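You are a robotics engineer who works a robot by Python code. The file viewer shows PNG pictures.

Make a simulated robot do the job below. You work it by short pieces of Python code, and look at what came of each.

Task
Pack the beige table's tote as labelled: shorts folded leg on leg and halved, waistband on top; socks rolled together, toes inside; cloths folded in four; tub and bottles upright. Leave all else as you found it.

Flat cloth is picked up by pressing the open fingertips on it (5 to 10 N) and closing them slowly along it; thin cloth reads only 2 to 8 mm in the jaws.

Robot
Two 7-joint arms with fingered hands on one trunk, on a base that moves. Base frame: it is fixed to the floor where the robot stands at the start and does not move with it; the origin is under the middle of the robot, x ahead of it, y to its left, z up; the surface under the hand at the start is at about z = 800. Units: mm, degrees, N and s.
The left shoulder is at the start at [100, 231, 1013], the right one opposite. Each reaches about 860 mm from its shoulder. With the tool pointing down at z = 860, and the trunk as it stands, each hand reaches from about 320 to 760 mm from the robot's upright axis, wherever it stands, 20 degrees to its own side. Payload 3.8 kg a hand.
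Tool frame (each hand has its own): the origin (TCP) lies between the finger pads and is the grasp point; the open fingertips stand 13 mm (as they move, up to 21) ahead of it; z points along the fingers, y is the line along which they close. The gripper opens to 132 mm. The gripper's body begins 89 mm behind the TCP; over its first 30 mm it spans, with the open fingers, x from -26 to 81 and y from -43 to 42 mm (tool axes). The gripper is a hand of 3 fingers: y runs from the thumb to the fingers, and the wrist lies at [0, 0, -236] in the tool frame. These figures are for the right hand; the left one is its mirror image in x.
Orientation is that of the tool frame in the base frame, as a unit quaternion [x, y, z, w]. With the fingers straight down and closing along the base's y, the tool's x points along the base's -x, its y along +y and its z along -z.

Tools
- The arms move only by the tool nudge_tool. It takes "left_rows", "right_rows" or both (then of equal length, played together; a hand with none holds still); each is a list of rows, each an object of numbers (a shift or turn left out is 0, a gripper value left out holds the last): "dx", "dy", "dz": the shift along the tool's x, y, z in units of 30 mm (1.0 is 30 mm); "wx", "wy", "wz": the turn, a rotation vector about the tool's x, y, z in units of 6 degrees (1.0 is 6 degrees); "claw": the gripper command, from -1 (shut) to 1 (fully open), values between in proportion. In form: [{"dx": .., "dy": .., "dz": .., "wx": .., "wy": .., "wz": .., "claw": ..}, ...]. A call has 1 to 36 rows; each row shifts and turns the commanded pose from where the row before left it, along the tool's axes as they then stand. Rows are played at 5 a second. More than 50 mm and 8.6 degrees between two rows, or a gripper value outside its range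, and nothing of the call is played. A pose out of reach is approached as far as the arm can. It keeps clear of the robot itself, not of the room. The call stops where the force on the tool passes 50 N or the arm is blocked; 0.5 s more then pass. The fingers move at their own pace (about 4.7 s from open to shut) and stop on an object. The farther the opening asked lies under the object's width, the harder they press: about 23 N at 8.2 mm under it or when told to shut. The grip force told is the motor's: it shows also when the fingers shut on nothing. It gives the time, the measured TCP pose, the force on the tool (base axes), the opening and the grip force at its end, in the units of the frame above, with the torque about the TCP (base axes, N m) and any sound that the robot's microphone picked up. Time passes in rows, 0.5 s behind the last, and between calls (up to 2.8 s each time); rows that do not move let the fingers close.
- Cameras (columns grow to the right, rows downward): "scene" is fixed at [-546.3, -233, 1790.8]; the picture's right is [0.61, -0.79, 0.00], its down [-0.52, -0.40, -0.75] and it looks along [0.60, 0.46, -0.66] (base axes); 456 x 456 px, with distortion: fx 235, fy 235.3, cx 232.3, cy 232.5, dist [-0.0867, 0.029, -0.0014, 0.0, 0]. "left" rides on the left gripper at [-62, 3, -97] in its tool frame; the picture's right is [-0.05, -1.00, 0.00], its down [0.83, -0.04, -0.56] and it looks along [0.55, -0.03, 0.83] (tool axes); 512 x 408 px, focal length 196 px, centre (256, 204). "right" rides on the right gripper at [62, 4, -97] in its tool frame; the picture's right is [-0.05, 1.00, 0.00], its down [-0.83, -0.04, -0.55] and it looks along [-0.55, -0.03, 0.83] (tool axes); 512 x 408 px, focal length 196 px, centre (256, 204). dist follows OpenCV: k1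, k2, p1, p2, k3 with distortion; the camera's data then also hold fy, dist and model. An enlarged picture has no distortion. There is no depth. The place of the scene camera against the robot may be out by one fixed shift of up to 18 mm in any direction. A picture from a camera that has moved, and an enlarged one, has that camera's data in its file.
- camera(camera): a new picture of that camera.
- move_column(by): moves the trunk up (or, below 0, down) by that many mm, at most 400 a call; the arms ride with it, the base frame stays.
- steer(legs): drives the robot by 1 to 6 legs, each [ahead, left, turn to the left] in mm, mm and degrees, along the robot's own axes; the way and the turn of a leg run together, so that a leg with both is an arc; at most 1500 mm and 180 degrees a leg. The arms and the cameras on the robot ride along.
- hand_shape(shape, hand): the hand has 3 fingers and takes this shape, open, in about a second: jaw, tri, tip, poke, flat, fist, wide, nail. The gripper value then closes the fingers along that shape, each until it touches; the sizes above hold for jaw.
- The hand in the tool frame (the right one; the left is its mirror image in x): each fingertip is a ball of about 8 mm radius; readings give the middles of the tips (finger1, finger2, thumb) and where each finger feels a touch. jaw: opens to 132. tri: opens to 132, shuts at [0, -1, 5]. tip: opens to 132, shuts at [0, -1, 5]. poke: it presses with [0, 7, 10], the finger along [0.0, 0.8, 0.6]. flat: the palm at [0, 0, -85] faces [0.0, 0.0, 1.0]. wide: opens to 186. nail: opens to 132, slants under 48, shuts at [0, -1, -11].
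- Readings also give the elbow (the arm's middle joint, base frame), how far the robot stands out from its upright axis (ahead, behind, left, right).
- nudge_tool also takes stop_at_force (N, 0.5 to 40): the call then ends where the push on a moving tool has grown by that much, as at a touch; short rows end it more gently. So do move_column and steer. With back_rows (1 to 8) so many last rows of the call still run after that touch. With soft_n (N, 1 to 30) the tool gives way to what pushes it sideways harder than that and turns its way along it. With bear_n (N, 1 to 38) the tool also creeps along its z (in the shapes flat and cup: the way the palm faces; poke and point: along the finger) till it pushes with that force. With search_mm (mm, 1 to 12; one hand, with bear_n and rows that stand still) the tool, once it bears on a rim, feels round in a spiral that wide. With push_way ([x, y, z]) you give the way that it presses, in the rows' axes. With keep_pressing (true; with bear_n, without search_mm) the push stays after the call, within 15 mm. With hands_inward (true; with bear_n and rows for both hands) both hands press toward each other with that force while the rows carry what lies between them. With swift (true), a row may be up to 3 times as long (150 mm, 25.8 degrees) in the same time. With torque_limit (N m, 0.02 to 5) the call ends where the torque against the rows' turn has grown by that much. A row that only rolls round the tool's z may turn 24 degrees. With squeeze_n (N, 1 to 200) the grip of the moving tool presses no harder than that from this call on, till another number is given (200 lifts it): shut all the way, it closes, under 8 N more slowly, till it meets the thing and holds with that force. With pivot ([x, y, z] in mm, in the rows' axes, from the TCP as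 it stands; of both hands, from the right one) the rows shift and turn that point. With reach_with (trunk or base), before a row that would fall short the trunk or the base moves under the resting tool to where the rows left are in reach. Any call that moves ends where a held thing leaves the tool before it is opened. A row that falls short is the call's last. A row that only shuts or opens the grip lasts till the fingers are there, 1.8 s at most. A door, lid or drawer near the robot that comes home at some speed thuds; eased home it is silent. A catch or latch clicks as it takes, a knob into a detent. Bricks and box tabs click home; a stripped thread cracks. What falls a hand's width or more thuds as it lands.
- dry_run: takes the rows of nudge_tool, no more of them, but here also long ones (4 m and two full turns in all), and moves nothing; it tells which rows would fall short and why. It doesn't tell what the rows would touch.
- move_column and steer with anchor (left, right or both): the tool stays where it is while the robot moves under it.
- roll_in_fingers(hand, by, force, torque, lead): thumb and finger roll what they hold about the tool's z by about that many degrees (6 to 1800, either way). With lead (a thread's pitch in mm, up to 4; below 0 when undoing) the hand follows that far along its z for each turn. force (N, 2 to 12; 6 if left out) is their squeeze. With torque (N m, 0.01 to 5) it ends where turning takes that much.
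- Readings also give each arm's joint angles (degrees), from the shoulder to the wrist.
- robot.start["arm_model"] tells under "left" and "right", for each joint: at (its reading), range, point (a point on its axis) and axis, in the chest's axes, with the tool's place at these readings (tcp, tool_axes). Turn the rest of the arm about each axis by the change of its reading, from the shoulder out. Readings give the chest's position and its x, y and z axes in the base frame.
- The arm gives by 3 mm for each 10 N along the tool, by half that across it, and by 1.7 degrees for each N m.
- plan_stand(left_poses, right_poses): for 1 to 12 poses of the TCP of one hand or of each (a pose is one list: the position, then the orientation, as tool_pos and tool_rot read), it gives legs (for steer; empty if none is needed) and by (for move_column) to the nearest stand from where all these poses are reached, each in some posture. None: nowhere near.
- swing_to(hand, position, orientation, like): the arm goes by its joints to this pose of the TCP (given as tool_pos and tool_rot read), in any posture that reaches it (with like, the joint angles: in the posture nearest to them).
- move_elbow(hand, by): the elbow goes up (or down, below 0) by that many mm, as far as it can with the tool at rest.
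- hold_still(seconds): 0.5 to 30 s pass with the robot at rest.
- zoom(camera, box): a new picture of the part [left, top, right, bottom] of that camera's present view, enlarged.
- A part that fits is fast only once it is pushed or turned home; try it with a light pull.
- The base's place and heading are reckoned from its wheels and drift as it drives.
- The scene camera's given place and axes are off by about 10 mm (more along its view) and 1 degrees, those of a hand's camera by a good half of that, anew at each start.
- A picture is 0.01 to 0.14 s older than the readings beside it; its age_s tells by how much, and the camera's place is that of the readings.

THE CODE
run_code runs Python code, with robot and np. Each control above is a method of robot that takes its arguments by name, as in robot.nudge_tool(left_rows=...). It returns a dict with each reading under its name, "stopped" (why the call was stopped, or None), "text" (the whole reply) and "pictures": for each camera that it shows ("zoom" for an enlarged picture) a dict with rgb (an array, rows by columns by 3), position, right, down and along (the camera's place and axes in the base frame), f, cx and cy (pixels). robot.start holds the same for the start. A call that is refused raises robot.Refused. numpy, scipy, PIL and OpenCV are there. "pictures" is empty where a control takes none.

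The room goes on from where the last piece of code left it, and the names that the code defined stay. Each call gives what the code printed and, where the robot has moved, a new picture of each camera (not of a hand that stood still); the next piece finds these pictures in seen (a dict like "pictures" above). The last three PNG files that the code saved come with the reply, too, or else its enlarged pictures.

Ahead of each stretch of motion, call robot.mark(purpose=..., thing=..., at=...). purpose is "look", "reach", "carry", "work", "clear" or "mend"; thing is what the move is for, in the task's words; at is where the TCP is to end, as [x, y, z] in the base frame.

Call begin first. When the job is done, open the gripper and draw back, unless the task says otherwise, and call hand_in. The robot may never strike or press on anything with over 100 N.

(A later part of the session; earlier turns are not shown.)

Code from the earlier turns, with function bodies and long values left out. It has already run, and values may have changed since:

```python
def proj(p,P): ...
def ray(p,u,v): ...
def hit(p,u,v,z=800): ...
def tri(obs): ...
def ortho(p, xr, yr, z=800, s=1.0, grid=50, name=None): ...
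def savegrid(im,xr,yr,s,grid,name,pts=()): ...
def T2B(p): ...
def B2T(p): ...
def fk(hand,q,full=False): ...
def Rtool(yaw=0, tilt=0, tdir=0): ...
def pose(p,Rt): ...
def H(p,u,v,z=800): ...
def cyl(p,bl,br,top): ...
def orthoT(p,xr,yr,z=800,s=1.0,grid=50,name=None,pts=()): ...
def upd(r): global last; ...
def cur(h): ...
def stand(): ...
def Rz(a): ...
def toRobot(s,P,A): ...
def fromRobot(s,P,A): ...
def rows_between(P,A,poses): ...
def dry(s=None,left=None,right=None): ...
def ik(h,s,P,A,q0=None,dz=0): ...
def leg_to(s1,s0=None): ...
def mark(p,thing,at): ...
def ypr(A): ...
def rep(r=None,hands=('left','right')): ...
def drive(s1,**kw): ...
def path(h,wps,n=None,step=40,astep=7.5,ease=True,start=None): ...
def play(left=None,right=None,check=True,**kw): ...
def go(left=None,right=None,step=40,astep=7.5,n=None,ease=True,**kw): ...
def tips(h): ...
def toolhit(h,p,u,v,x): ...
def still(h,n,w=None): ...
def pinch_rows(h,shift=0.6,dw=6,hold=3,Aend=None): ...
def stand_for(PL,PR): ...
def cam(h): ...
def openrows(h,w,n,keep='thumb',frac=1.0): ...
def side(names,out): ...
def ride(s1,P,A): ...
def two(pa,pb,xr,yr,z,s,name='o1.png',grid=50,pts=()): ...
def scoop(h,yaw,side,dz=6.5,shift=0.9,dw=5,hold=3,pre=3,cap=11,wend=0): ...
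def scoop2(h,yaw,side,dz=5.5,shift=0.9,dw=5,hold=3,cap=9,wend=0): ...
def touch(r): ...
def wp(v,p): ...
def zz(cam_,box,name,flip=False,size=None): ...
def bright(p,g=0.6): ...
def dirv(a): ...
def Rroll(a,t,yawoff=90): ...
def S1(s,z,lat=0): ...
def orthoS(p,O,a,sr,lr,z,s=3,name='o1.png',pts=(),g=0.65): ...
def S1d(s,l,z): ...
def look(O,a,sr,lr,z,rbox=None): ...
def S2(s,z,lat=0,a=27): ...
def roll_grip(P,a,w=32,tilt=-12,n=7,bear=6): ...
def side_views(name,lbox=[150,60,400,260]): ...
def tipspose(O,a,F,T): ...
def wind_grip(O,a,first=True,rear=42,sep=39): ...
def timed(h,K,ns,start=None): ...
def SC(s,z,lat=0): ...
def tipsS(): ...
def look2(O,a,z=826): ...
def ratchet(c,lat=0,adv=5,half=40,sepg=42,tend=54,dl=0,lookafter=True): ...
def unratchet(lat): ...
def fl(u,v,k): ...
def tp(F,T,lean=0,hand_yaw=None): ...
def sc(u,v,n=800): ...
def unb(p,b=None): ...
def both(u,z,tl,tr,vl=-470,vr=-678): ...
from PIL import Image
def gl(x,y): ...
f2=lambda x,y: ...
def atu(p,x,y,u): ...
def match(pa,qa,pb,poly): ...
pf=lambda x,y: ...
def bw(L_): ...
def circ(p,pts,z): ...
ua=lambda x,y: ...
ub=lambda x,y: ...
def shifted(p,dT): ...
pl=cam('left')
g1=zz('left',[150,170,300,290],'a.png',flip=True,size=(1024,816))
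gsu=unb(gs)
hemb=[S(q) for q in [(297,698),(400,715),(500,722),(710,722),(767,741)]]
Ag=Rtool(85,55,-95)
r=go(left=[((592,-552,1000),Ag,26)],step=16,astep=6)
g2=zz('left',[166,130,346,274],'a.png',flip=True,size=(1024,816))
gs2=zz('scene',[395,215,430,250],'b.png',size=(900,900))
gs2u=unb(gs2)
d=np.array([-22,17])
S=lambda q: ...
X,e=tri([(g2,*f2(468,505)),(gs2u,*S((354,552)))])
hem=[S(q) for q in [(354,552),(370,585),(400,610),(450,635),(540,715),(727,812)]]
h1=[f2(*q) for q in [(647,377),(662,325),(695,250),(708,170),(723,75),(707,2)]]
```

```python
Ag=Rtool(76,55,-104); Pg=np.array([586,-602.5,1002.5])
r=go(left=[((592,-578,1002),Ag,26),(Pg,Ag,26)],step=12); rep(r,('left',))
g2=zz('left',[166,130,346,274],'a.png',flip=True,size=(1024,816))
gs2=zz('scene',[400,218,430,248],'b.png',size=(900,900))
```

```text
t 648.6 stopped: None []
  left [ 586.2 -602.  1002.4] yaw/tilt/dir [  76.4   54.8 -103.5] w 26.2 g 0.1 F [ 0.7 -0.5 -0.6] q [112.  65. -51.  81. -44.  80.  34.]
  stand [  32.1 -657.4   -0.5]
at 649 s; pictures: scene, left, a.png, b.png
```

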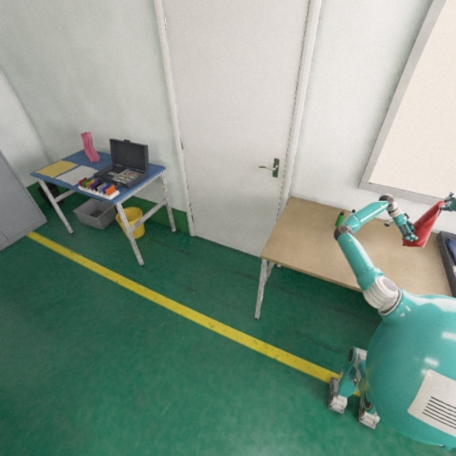

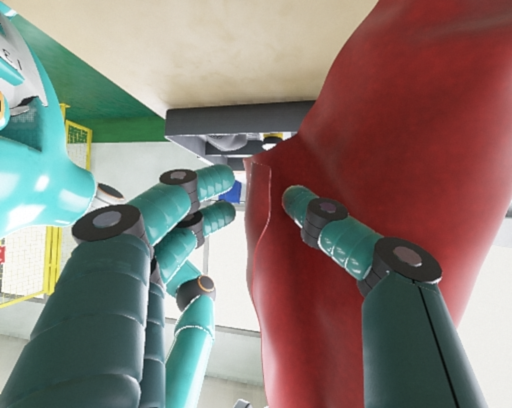

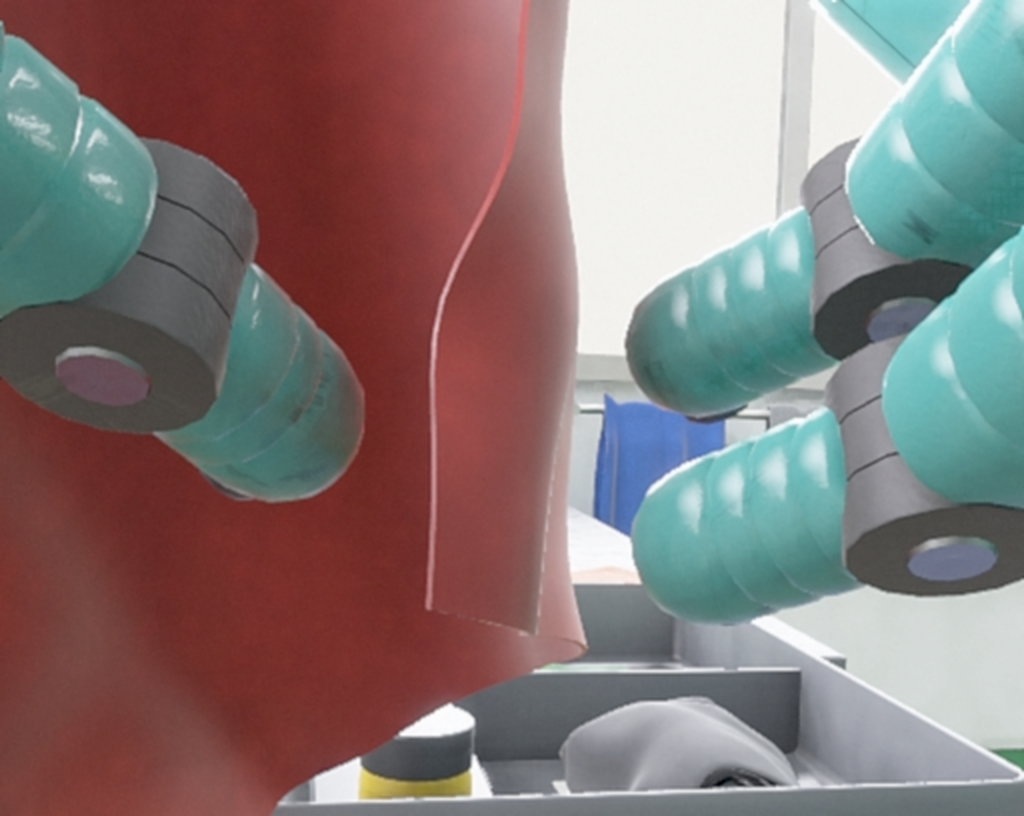

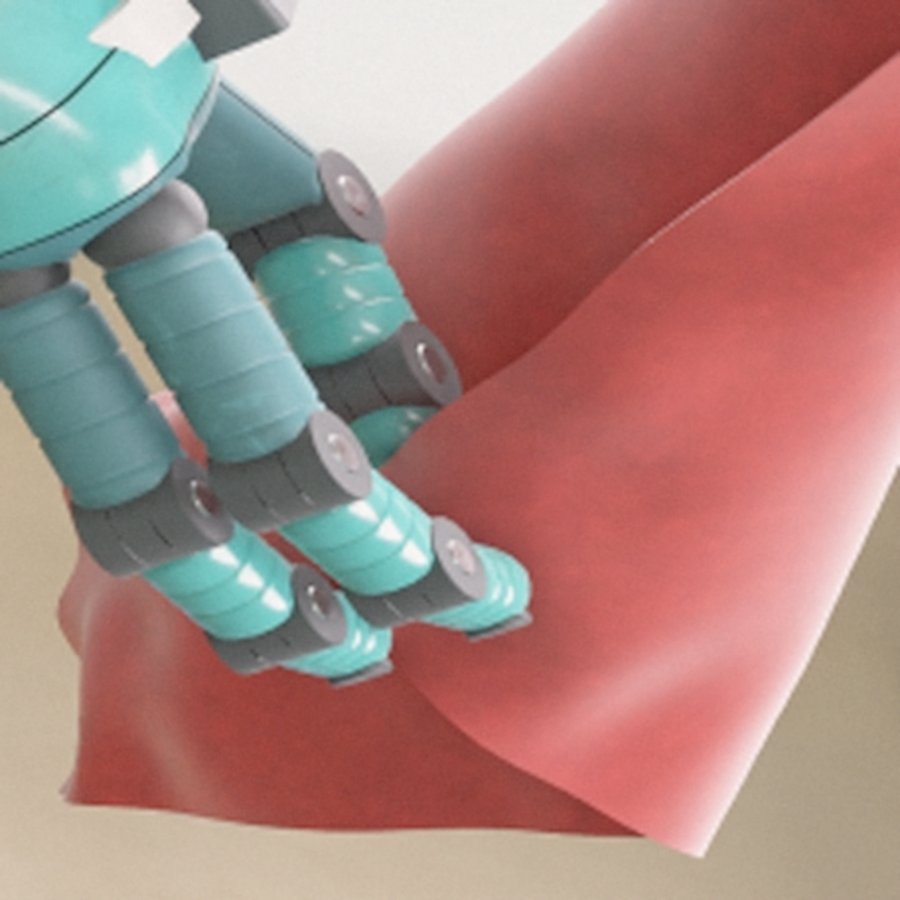

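```python
r=play(left=timed('left',[(Pg,Ag,0),(Pg,Ag,0)],[4,4])); rep(r,('left',))
g2=zz('left',[146,110,366,286],'a.png',flip=True,size=(800,640))
mark('mend','red cloth',(522,-533,1090))
r=go(left=[((565,-552,1050),Rtool(82,45,-60),0),((522,-533,1090),Rtool(90,48,0),0)],
     right=[((598,-718,1145),Rtool(90,52,0),0),((522,-748,1090),Rtool(90,48,0),0)],step=18,astep=5.5); rep(r)
r=upd(robot.hold_still(seconds=0.8))
pl=cam('left'); pr=cam('right')
gs=zz('scene',[376,200,456,290],'b.png',size=(900,900))
za=zz('left',[160,150,360,400],'a.png',flip=True,size=(800,640))
zb=zz('right',[160,150,360,400],'d.png',flip=True,size=(800,640))
side(['a.png','d.png'],'c.png')
```

```text
t 650.7 stopped: None []
  left [ 586.  -602.2 1002.6] yaw/tilt/dir [  75.8   55.2 -104.3] w 0.0 g 23.2 F [ 0.5 -0.3 -0.3] q [112.  64. -51.  80. -44.  81.  34.]
  stand [  32.1 -657.4   -0.5]
t 655.6 stopped: None []
  left [ 521.6 -532.8 1089.9] yaw/tilt/dir [89.8 48.1 -0.2] w 0.0 g 23.7 F [ 0.7 -0.5 -0.7] q [147.  72. -62. 127. -95. 102.  85.]
  right [ 522.6 -748.4 1089.6] yaw/tilt/dir [90.1 48.1 -0.3] w 0.0 g 23.0 F [-0.5  0.  -0.7] q [ 153.   65.  -69.  123.   85. -100.  -91.]
  stand [  32.1 -657.4   -0.5]
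at 657 s; pictures: scene, right, left, b.png, c.png
```

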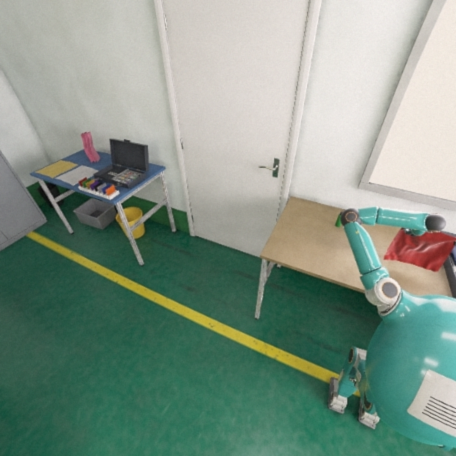

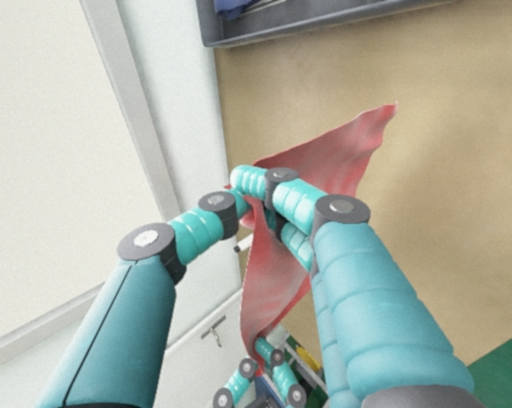

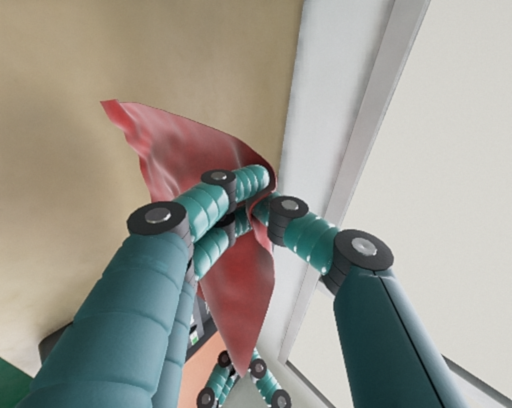

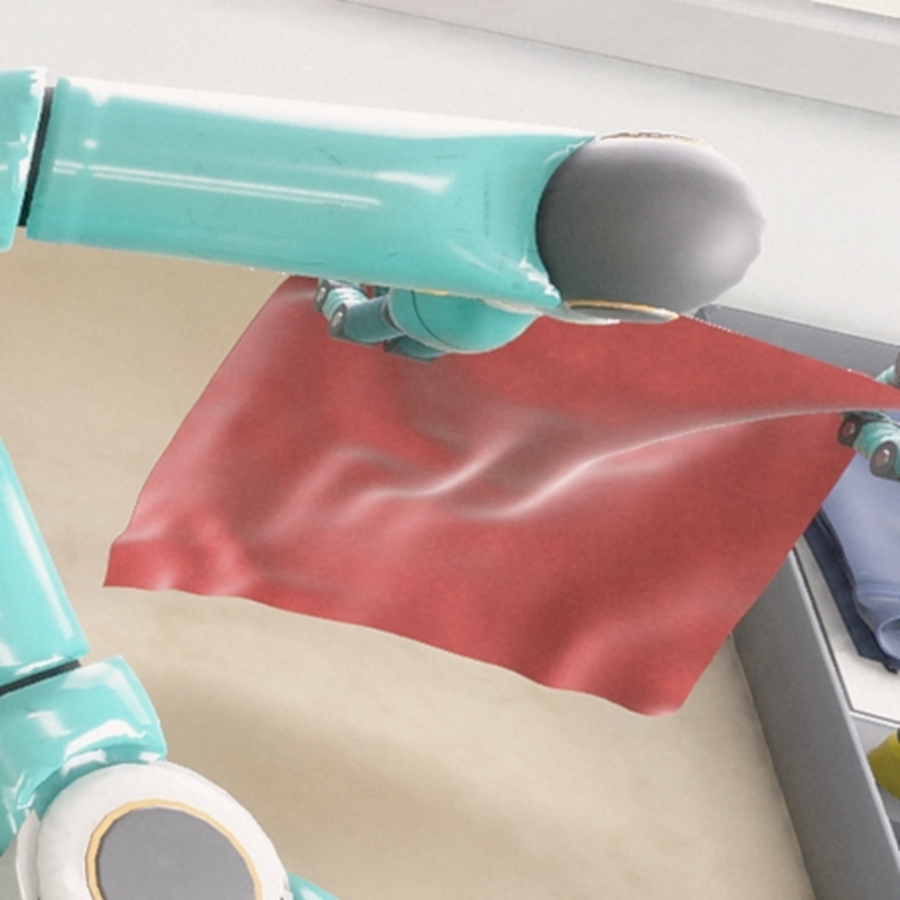

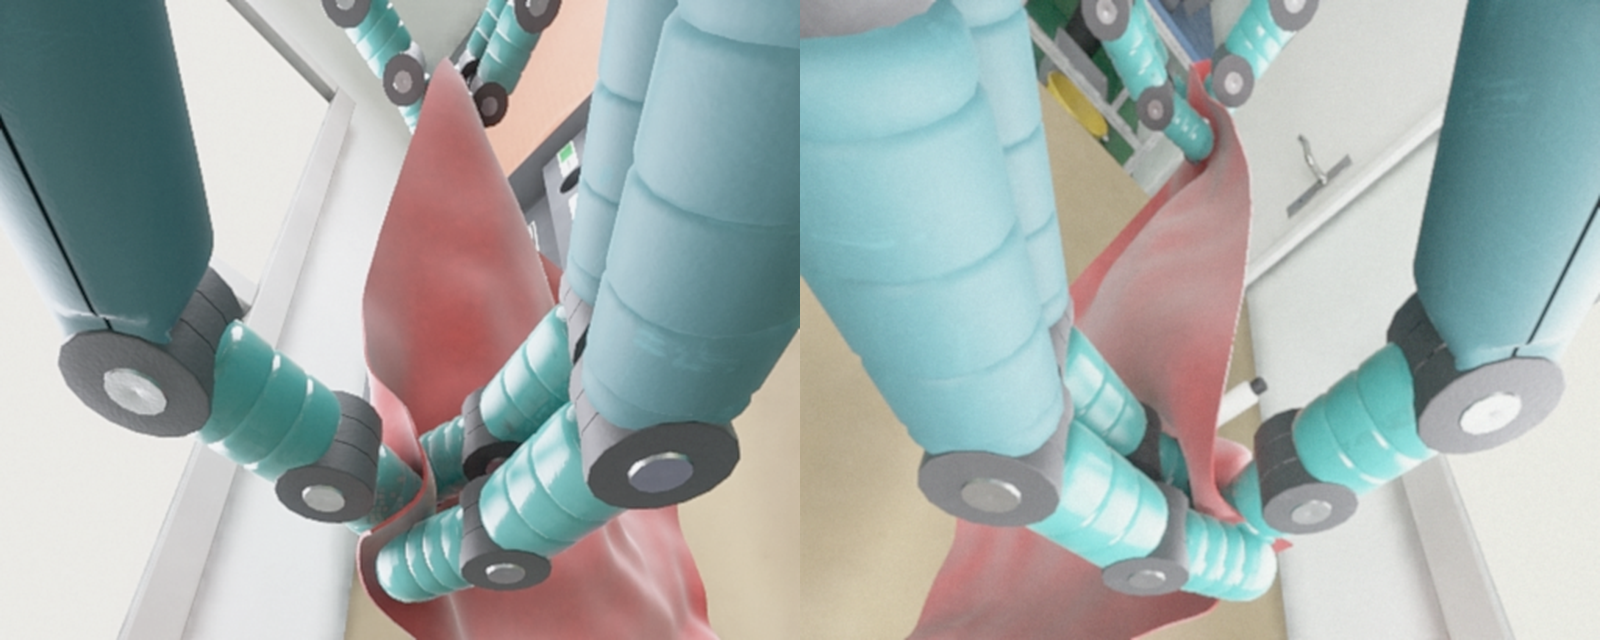

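```python
vl,vr=-505,-730
mark('mend','red cloth',(705,-505,915))
r=go(**bw([(526,1052,48),(586,1020,46),(655,996,44),(702,918,40)]),step=20); rep(r)
pl=cam('left'); pr=cam('right')
two(pl,pr,(480,780),(-810,-430),806,2.0,grid=20)
gs=zz('scene',[372,208,456,292],'b.png',size=(800,800))
```

```text
t 660.5 stopped: None []
  left [ 702.4 -504.8  918.1] yaw/tilt/dir [90.1 40.  -0.4] w 0.0 g 23.2 F [ 0.7 -1.2 -0.3] q [ 124.   68.  -74.  104. -114.   78.   68.]
  right [ 701.7 -729.7  917.8] yaw/tilt/dir [89.9 40.1 -0.3] w 0.0 g 23.7 F [-0.7  0.2 -0.6] q [ 133.   54.  -82.   97.   67.  -78. -104.]
  stand [  32.1 -657.4   -0.5]
at 663 s; pictures: scene, right, left, o1.png, b.png
```

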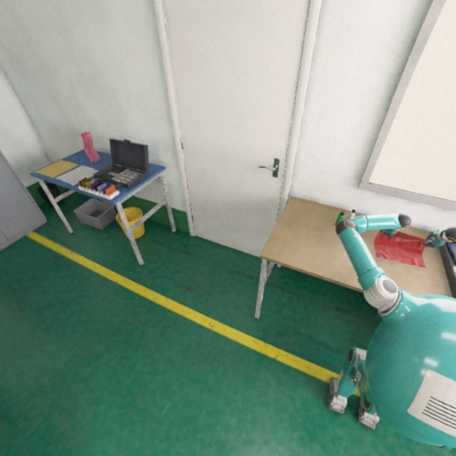

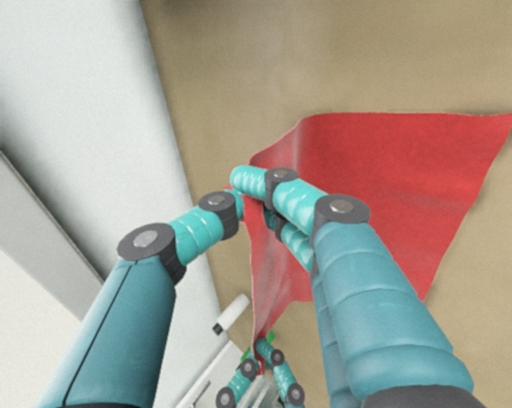

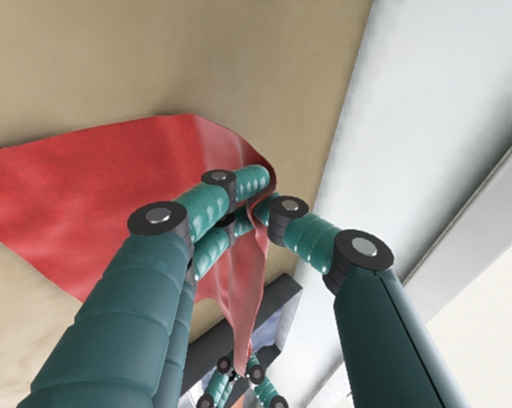

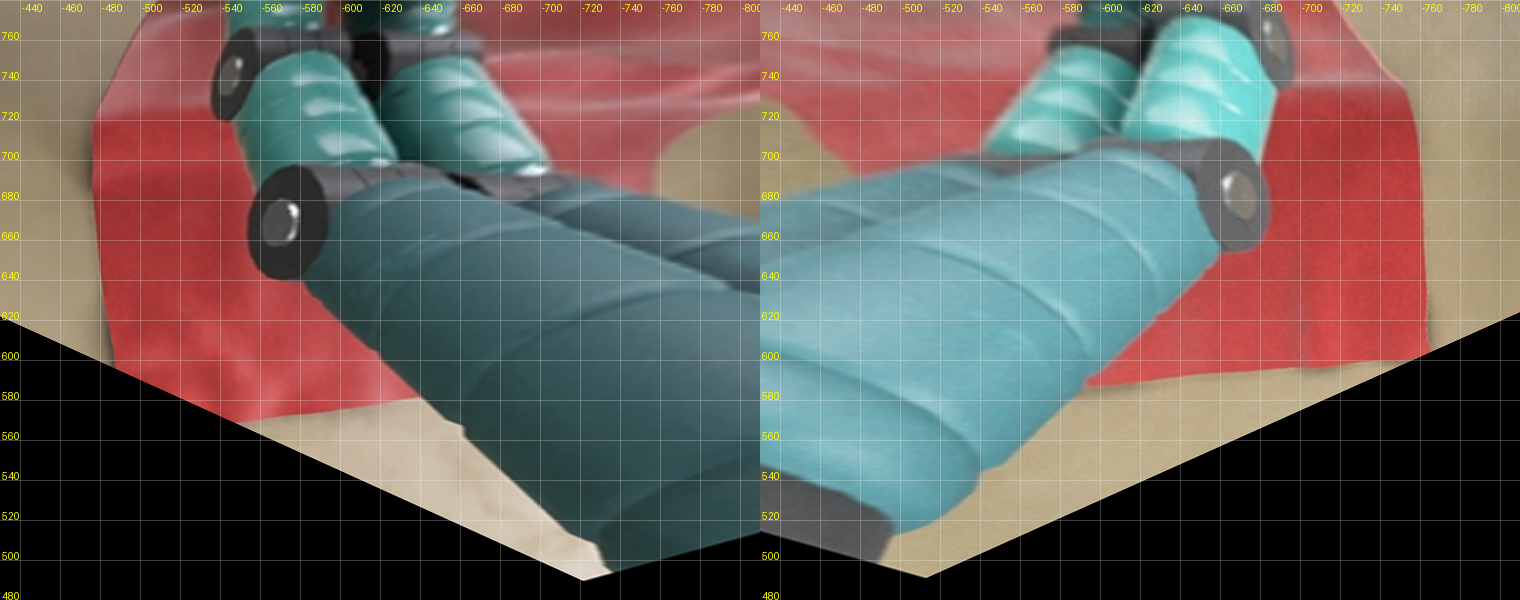

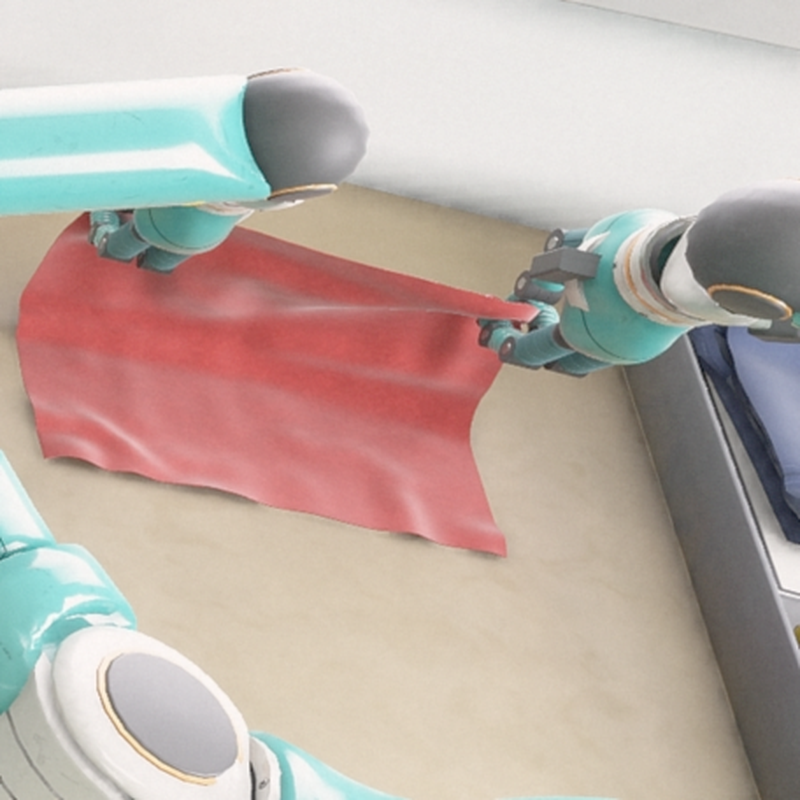

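```python
print(stand(), cur('left'), cur('right'))
```

```text
[  32.1 -657.4   -0.5] (array([ 702.4, -504.8,  918.1]), array([[-0. , -0.8,  0.6],
       [-1. , -0. , -0. ],
       [ 0. , -0.6, -0.8]])) (array([ 701.7, -729.7,  917.8]), array([[-0. , -0.8,  0.6],
       [-1. ,  0. , -0. ],
       [ 0. , -0.6, -0.8]]))
at 663 s; pictures: none, as the robot has not moved
```

```python
pl=cam('left');pr=cam('right')
two(pl,pr,(480,800),(-820,-420),804,1.5,grid=20)
zz('left',[0,0,512,408],'o2.png',flip=False)
ps=robot.camera(camera='scene')['pictures']['scene']
Image.fromarray(ps['rgb']).resize((912,912),Image.LANCZOS).save('o3.png')
```

```text
at 664 s; pictures: o1.png, o2.png, o3.png
```

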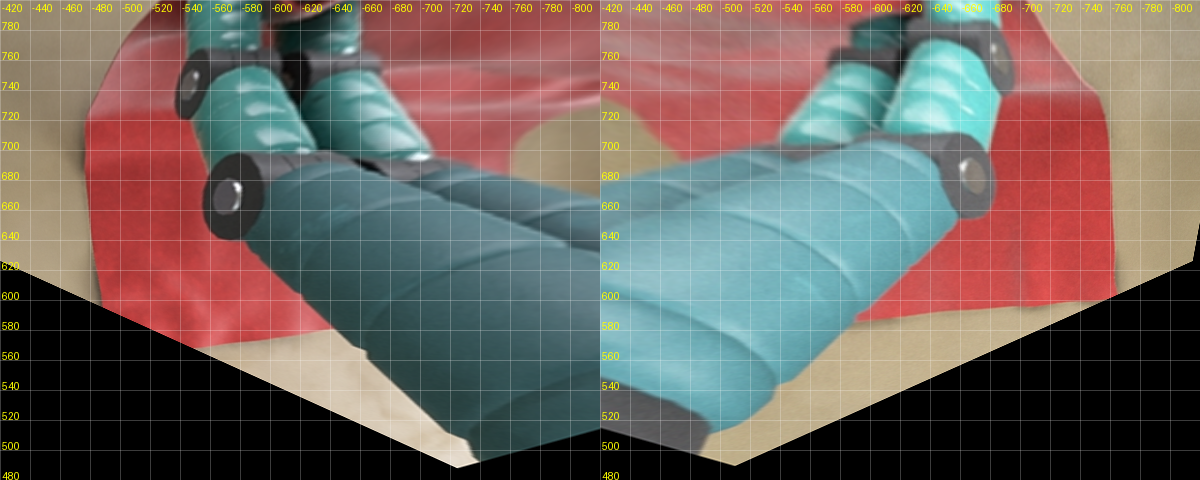

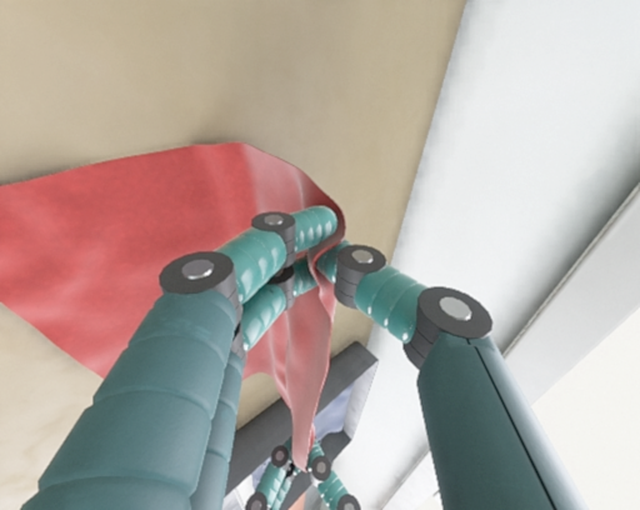

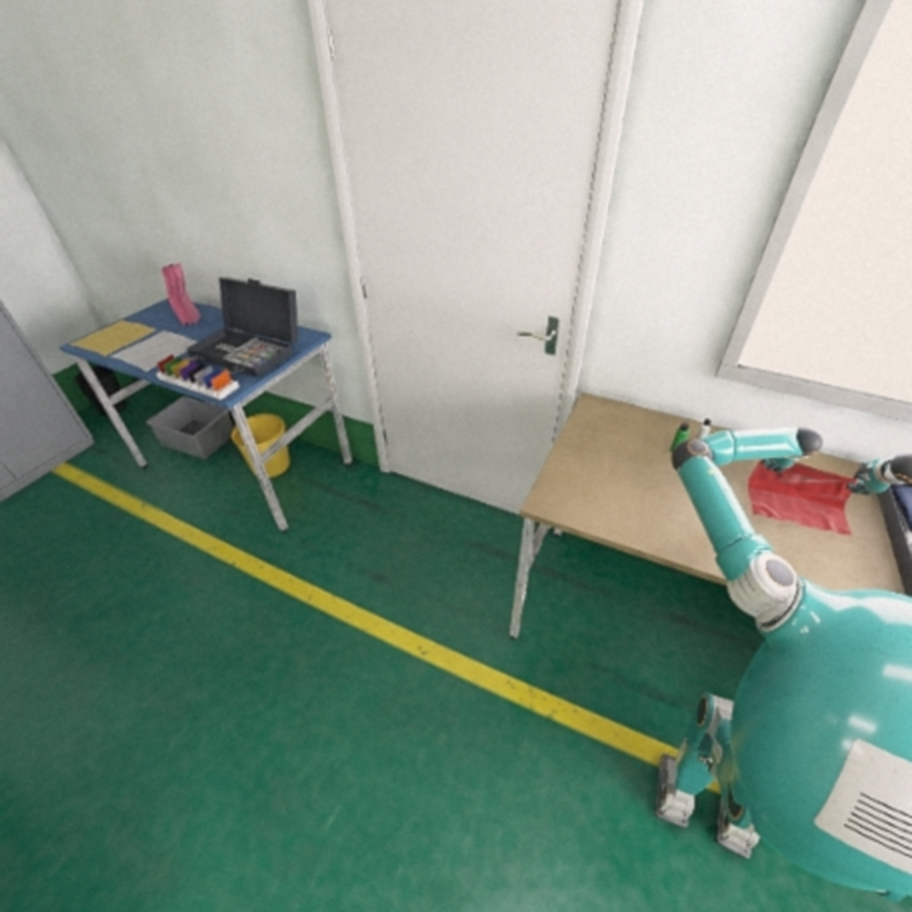

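```python
z=zz('scene',[360,205,450,295],'o1.png',size=(900,900))
orthoT(z,(480,800),(-820,-420),z=804,s=2,grid=20,name='o2.png')
zz('right',[0,0,512,408],'o3.png',flip=False)
```

```text
at 664 s; pictures: o1.png, o2.png, o3.png
```

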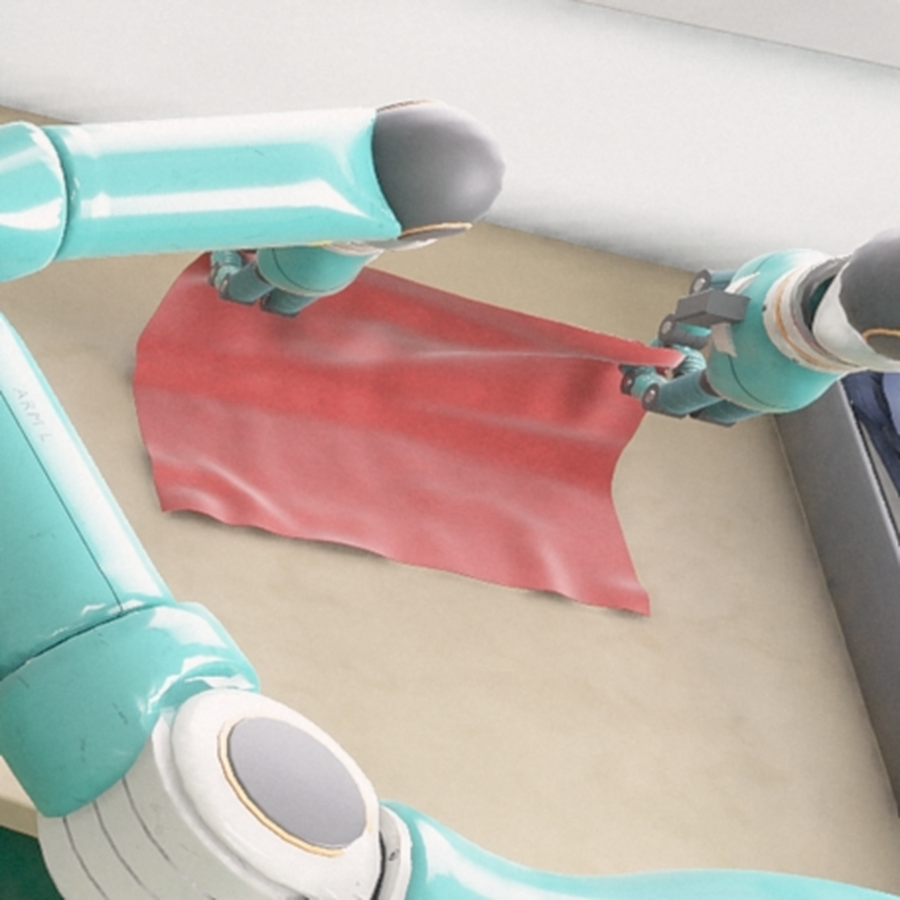

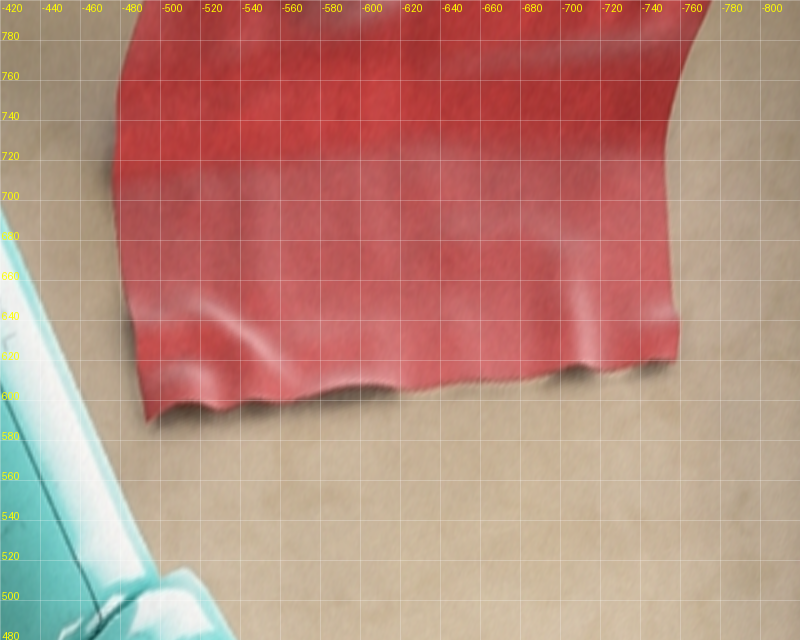

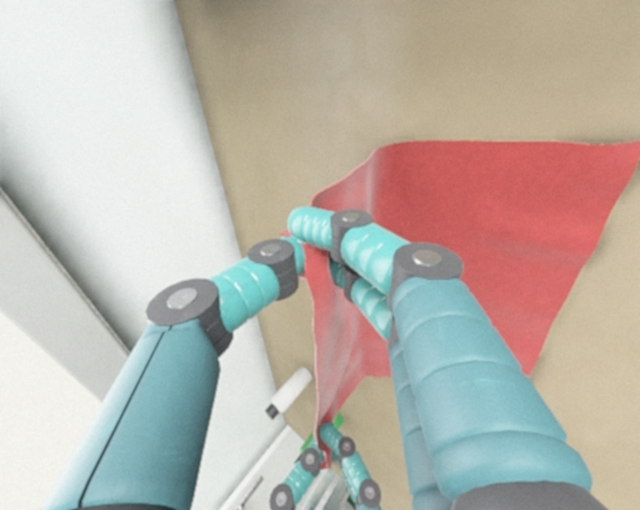

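```python
def pair(c,z,ang,tilt,half=112.5,skew=0):
    d=np.array([-np.sin(np.radians(ang)),np.cos(np.radians(ang)),0])
    C=np.array([c[0],c[1],z]); A=Rtool(90+ang,tilt,ang)
    return (C+d*half+np.array([-skew,0,0]),A,0),(C-d*half+np.array([skew,0,0]),A,0)
K=[pair((666,-621),903,3,40),pair((629,-625),868,5.5,40,skew=2),pair((603,-627.5),830,6.5,40,skew=3)]
print([ (k[0][0].round(),k[1][0].round()) for k in K])
mark('work','red cloth',K[-1][1][0])
r=go(left=[k[0] for k in K],right=[k[1] for k in K],step=16,astep=4)
rep(r,('left','right'))
pl=cam('left');pr=cam('right')
two(pl,pr,(500,780),(-820,-420),806,1.5,grid=20)
z=zz('scene',[360,205,450,295],'o2.png',size=(900,900))
zz('left',[0,0,512,408],'t1.png');zz('right',[0,0,512,408],'t2.png');side(['t1.png','t2.png'],'o3.png')
```

```text
[(array([ 660., -509.,  903.]), array([ 672., -733.,  903.])), (array([ 616., -513.,  868.]), array([ 642., -737.,  868.])), (array([ 587., -516.,  830.]), array([ 619., -739.,  830.]))]
t 666.4 stopped: None []
  left [ 587.3 -516.1  829.6] yaw/tilt/dir [96.4 40.3  6.4] w 0.0 g 22.9 F [ 0.6 -0.8 -0.3] q [ 117.   68.  -78.  130. -126.   89.   98.]
  right [ 619.4 -739.3  830.8] yaw/tilt/dir [96.5 40.2  7. ] w 0.0 g 23.0 F [-0.8  0.1 -0.5] q [124.  61. -86. 121.  55. -75. -92.]
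  stand [  32.1 -657.4   -0.5]
at 666 s; pictures: scene, right, left, o1.png, o2.png, o3.png
```

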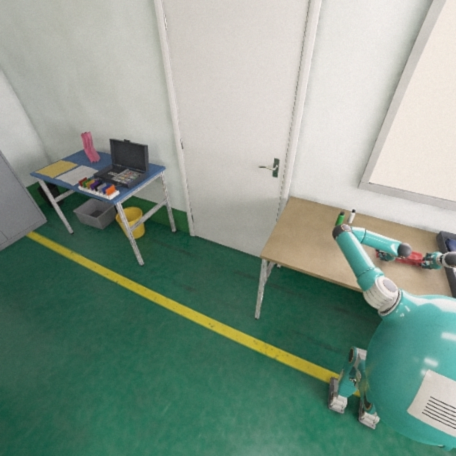

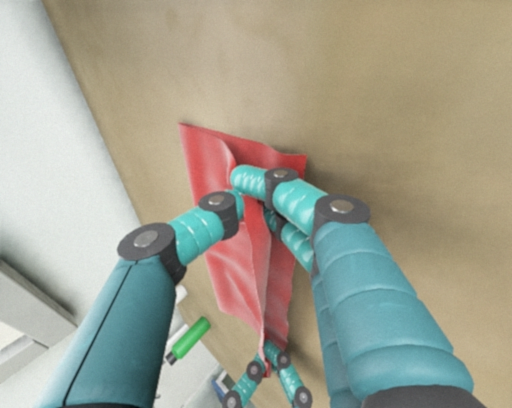

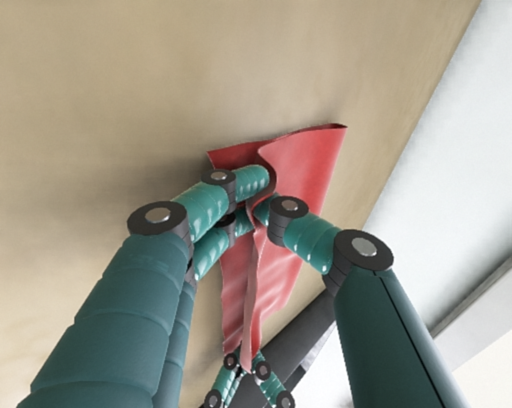

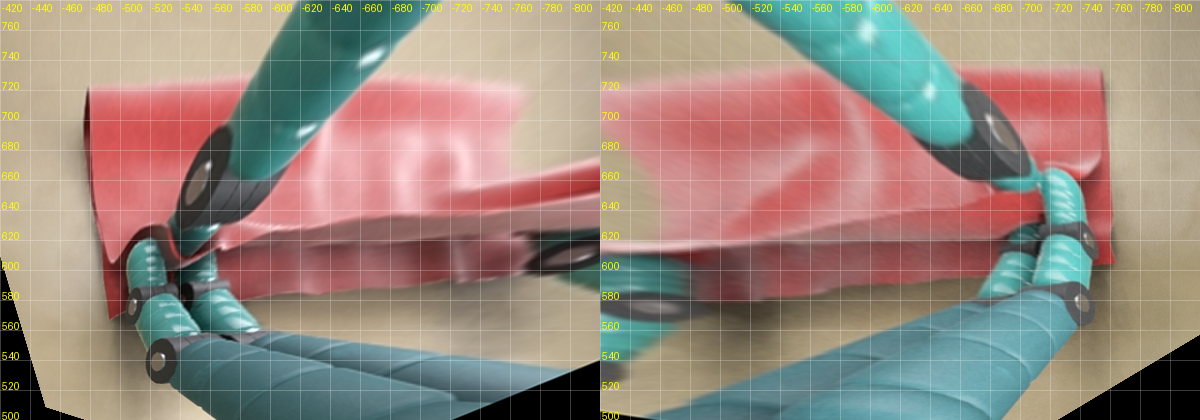

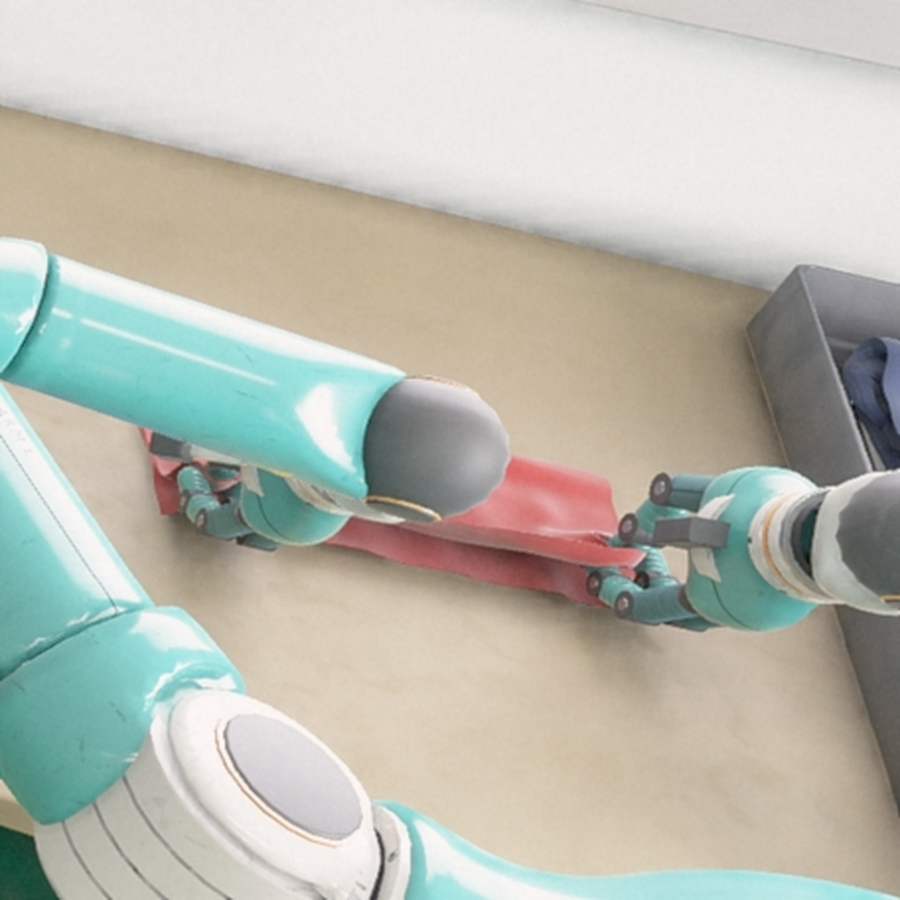

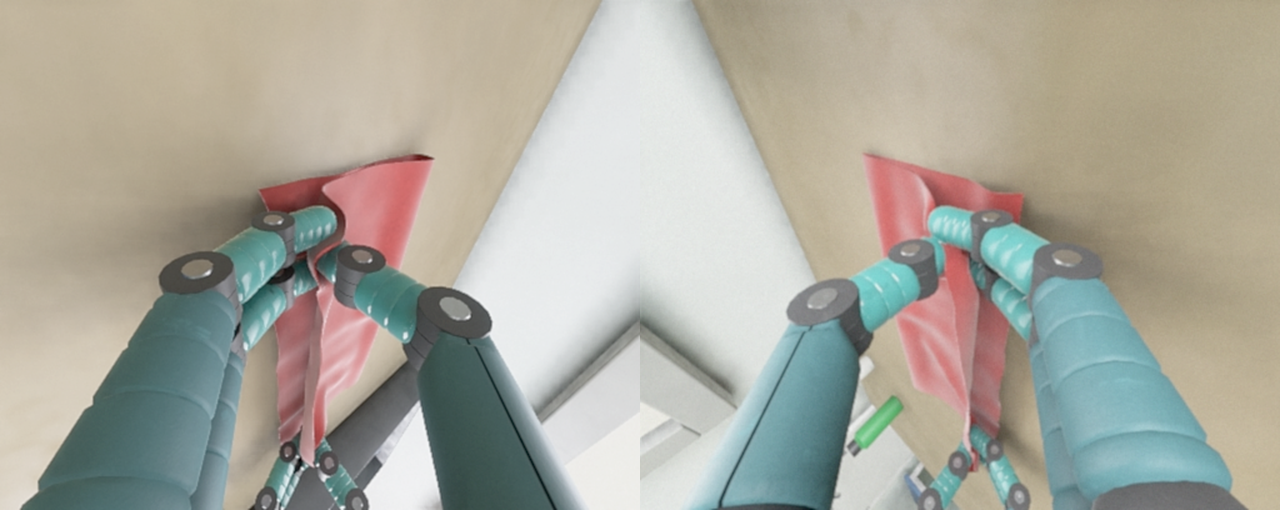

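```python
zl=zz('left',[180,100,380,260],'o1.png',size=(1000,800));zr=zz('right',[150,100,350,260],'o2.png',size=(1000,800))
zl2=zz('left',[190,300,330,408],'t1.png');zr2=zz('right',[190,300,330,408],'t2.png');side(['t1.png','t2.png'],'o3.png')
print(zl['rgb'].shape)
```

```text
(408, 512, 3)
at 666 s; pictures: o1.png, o2.png, o3.png
```

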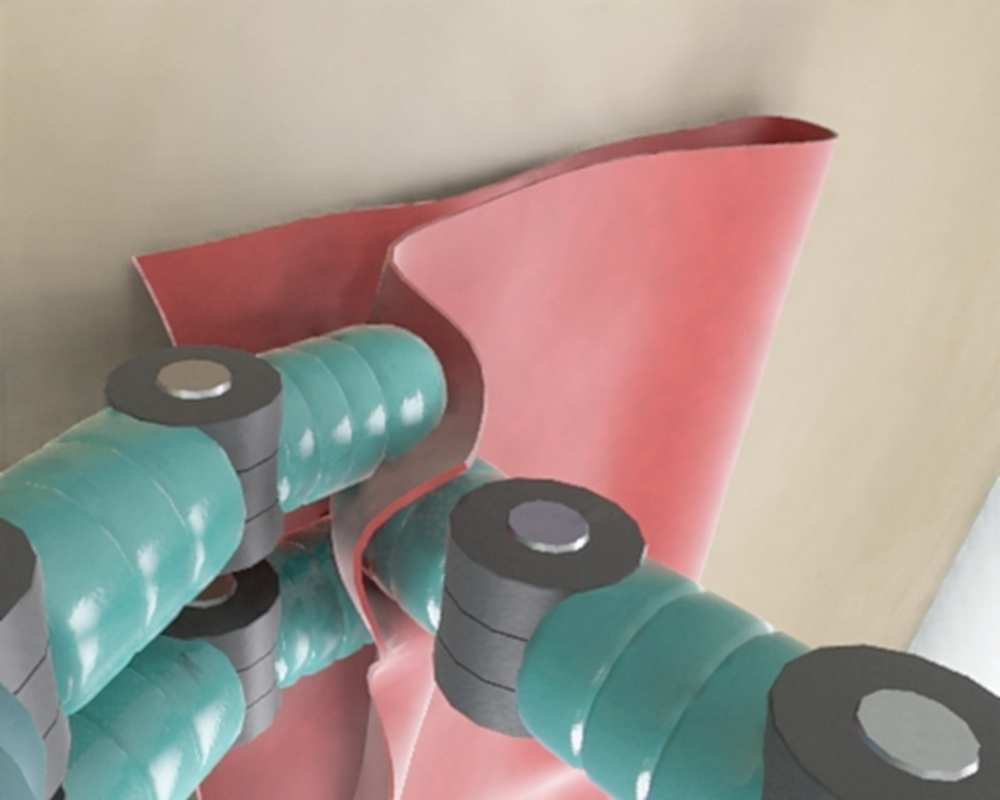

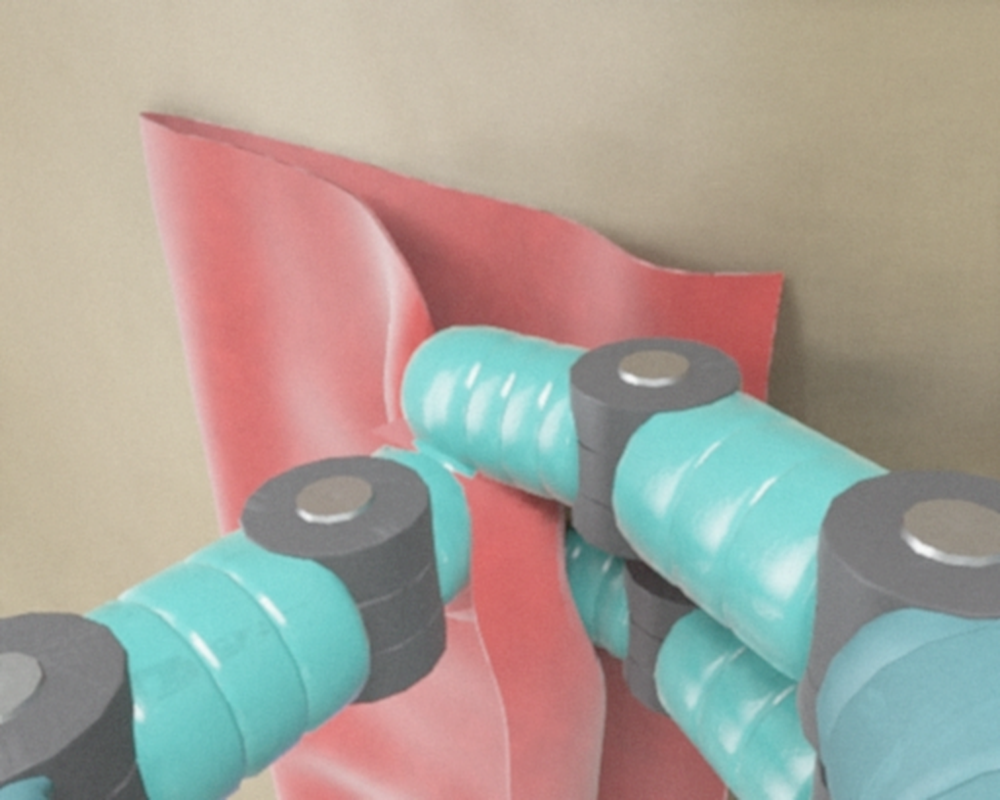

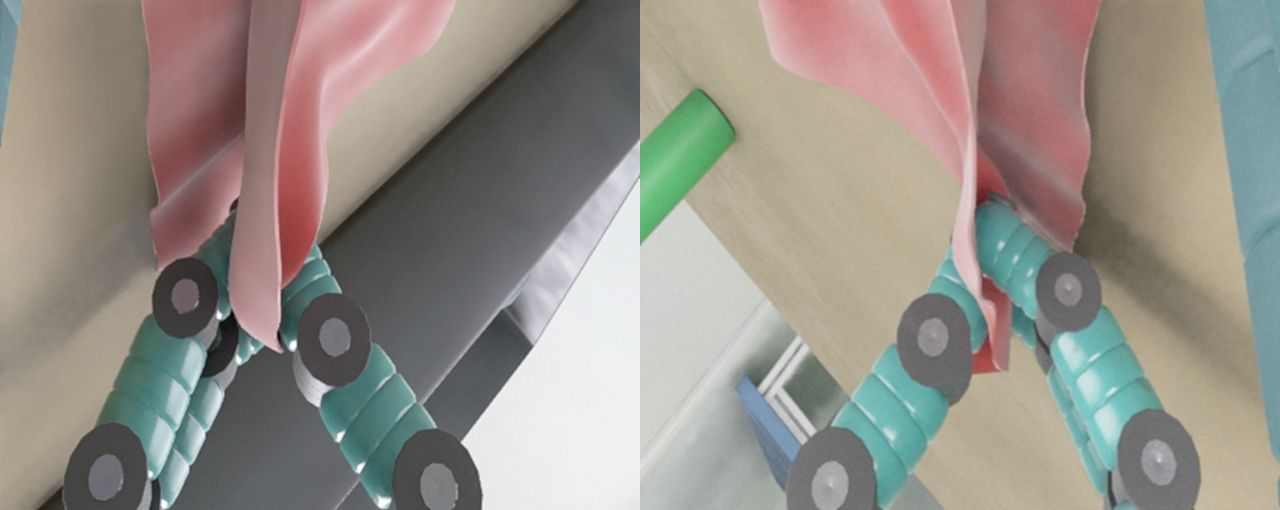

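```python
def q1(x,y): return (x*512/1000,y*408/800)
def q3(x,y): return ((x%640)*512/640,y*408/510)
for nm,z_,pts in (('L',zl,[(135,258),(440,200),(770,117),(836,136),(640,157),(395,250),(480,380),(468,466),(365,545)]),('R',zr,[(783,274),(560,215),(142,115),(340,188),(430,320),(375,433),(478,622)])):
    for x,y in pts:
        print(nm,(x,y),[H(z_,*q1(x,y),zz_).round() for zz_ in (805,812,825,845)])
for c in [(975,372),(1008,372),(995,315)]:
    print('left corner',c,tri([(zl,)+q1(468,466),(zr2,)+q3(*c)]) if False else '')
```

```text
L (135, 258) [array([ 568., -493.,  805.]), array([ 564., -491.,  812.]), array([ 557., -486.,  825.]), array([ 546., -480.,  845.])]
L (440, 200) [array([ 614., -488.,  805.]), array([ 607., -486.,  812.]), array([ 593., -482.,  825.]), array([ 573., -477.,  845.])]
L (770, 117) [array([ 695., -476.,  805.]), array([ 682., -475.,  812.]), array([ 658., -473.,  825.]), array([ 621., -470.,  845.])]
L (836, 136) [array([ 723., -479.,  805.]), array([ 708., -477.,  812.]), array([ 680., -475.,  825.]), array([ 637., -471.,  845.])]
L (640, 157) [array([ 658., -482.,  805.]), array([ 647., -481.,  812.]), array([ 628., -478.,  825.]), array([ 599., -474.,  845.])]
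L (395, 250) [array([ 607., -494.,  805.]), array([ 600., -492.,  812.]), array([ 588., -488.,  825.]), array([ 569., -481.,  845.])]
L (480, 380) [array([ 629., -517.,  805.]), array([ 621., -513.,  812.]), array([ 606., -505.,  825.]), array([ 582., -494.,  845.])]
L (468, 466) [array([ 631., -533.,  805.]), array([ 622., -527.,  812.]), array([ 607., -518.,  825.]), array([ 583., -503.,  845.])]
L (365, 545) [array([ 609., -542.,  805.]), array([ 602., -536.,  812.]), array([ 590., -525.,  825.]), array([ 570., -509.,  845.])]
R (783, 274) [array([ 605., -763.,  805.]), array([ 602., -766.,  812.]), array([ 596., -772.,  825.]), array([ 587., -782.,  845.])]
R (560, 215) [array([ 637., -761.,  805.]), array([ 632., -765.,  812.]), array([ 622., -771.,  825.]), array([ 606., -780.,  845.])]
R (142, 115) [array([ 735., -753.,  805.]), array([ 723., -757.,  812.]), array([ 700., -765.,  825.]), array([ 665., -776.,  845.])]
R (340, 188) [array([ 681., -754.,  805.]), array([ 672., -758.,  812.]), array([ 657., -765.,  825.]), array([ 632., -776.,  845.])]
R (430, 320) [array([ 662., -738.,  805.]), array([ 655., -743.,  812.]), array([ 641., -752.,  825.]), array([ 621., -767.,  845.])]
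R (375, 433) [array([ 677., -710.,  805.]), array([ 669., -717.,  812.]), array([ 654., -730.,  825.]), array([ 630., -750.,  845.])]
R (478, 622) [array([ 651., -679.,  805.]), array([ 645., -688.,  812.]), array([ 633., -705.,  825.]), array([ 615., -732.,  845.])]
left corner (975, 372) 
left corner (1008, 372) 
left corner (995, 315)
at 666 s; pictures: none, as the robot has not moved
```

```python
def rel(h,sg):
    P,A=cur(h); out=np.array([-np.sin(np.radians(6.5)),np.cos(np.radians(6.5)),0])*sg
    P1=P-A[:,1]*11
    return [(P1,A,22),(P1,A,22),(P1+out*24+[0,0,-2],A,24),(P1+out*48+[0,0,4],A,26),(P1+out*58+[0,0,35],A,30),(P1+out*55+[0,0,85],Rtool(96.5,25,6.5),36)]
L=timed('left',rel('left',1),[3,2,2,2,2,3]);Rr=timed('right',rel('right',-1),[3,2,2,2,2,3])
mark('clear','red cloth',Rr[-1][0])
r=play(left=L,right=Rr);rep(r,('left','right'))
pl=cam('left');pr=cam('right')
two(pl,pr,(500,780),(-820,-420),808,1.5,grid=20)
z=zz('scene',[360,205,450,295],'o2.png',size=(900,900))
orthoT(z,(500,800),(-820,-420),z=808,s=2,grid=20,name='o3.png')
```

```text
t 669.7 stopped: None []
  left [ 589.5 -460.7  922.5] yaw/tilt/dir [96.7 25.   7. ] w 35.8 g 0.1 F [ 0.7 -0.5 -0.5] q [127.  78. -70. 117. -95.  90.  75.]
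  right [ 633.9 -792.9  922.5] yaw/tilt/dir [96.9 24.6  6.3] w 34.8 g 0.1 F [-0.7 -0.2 -0.6] q [ 134.   67.  -81.  104.   88.  -81. -120.]
  stand [  32.1 -657.4   -0.5]
at 670 s; pictures: scene, right, left, o1.png, o2.png, o3.png
```

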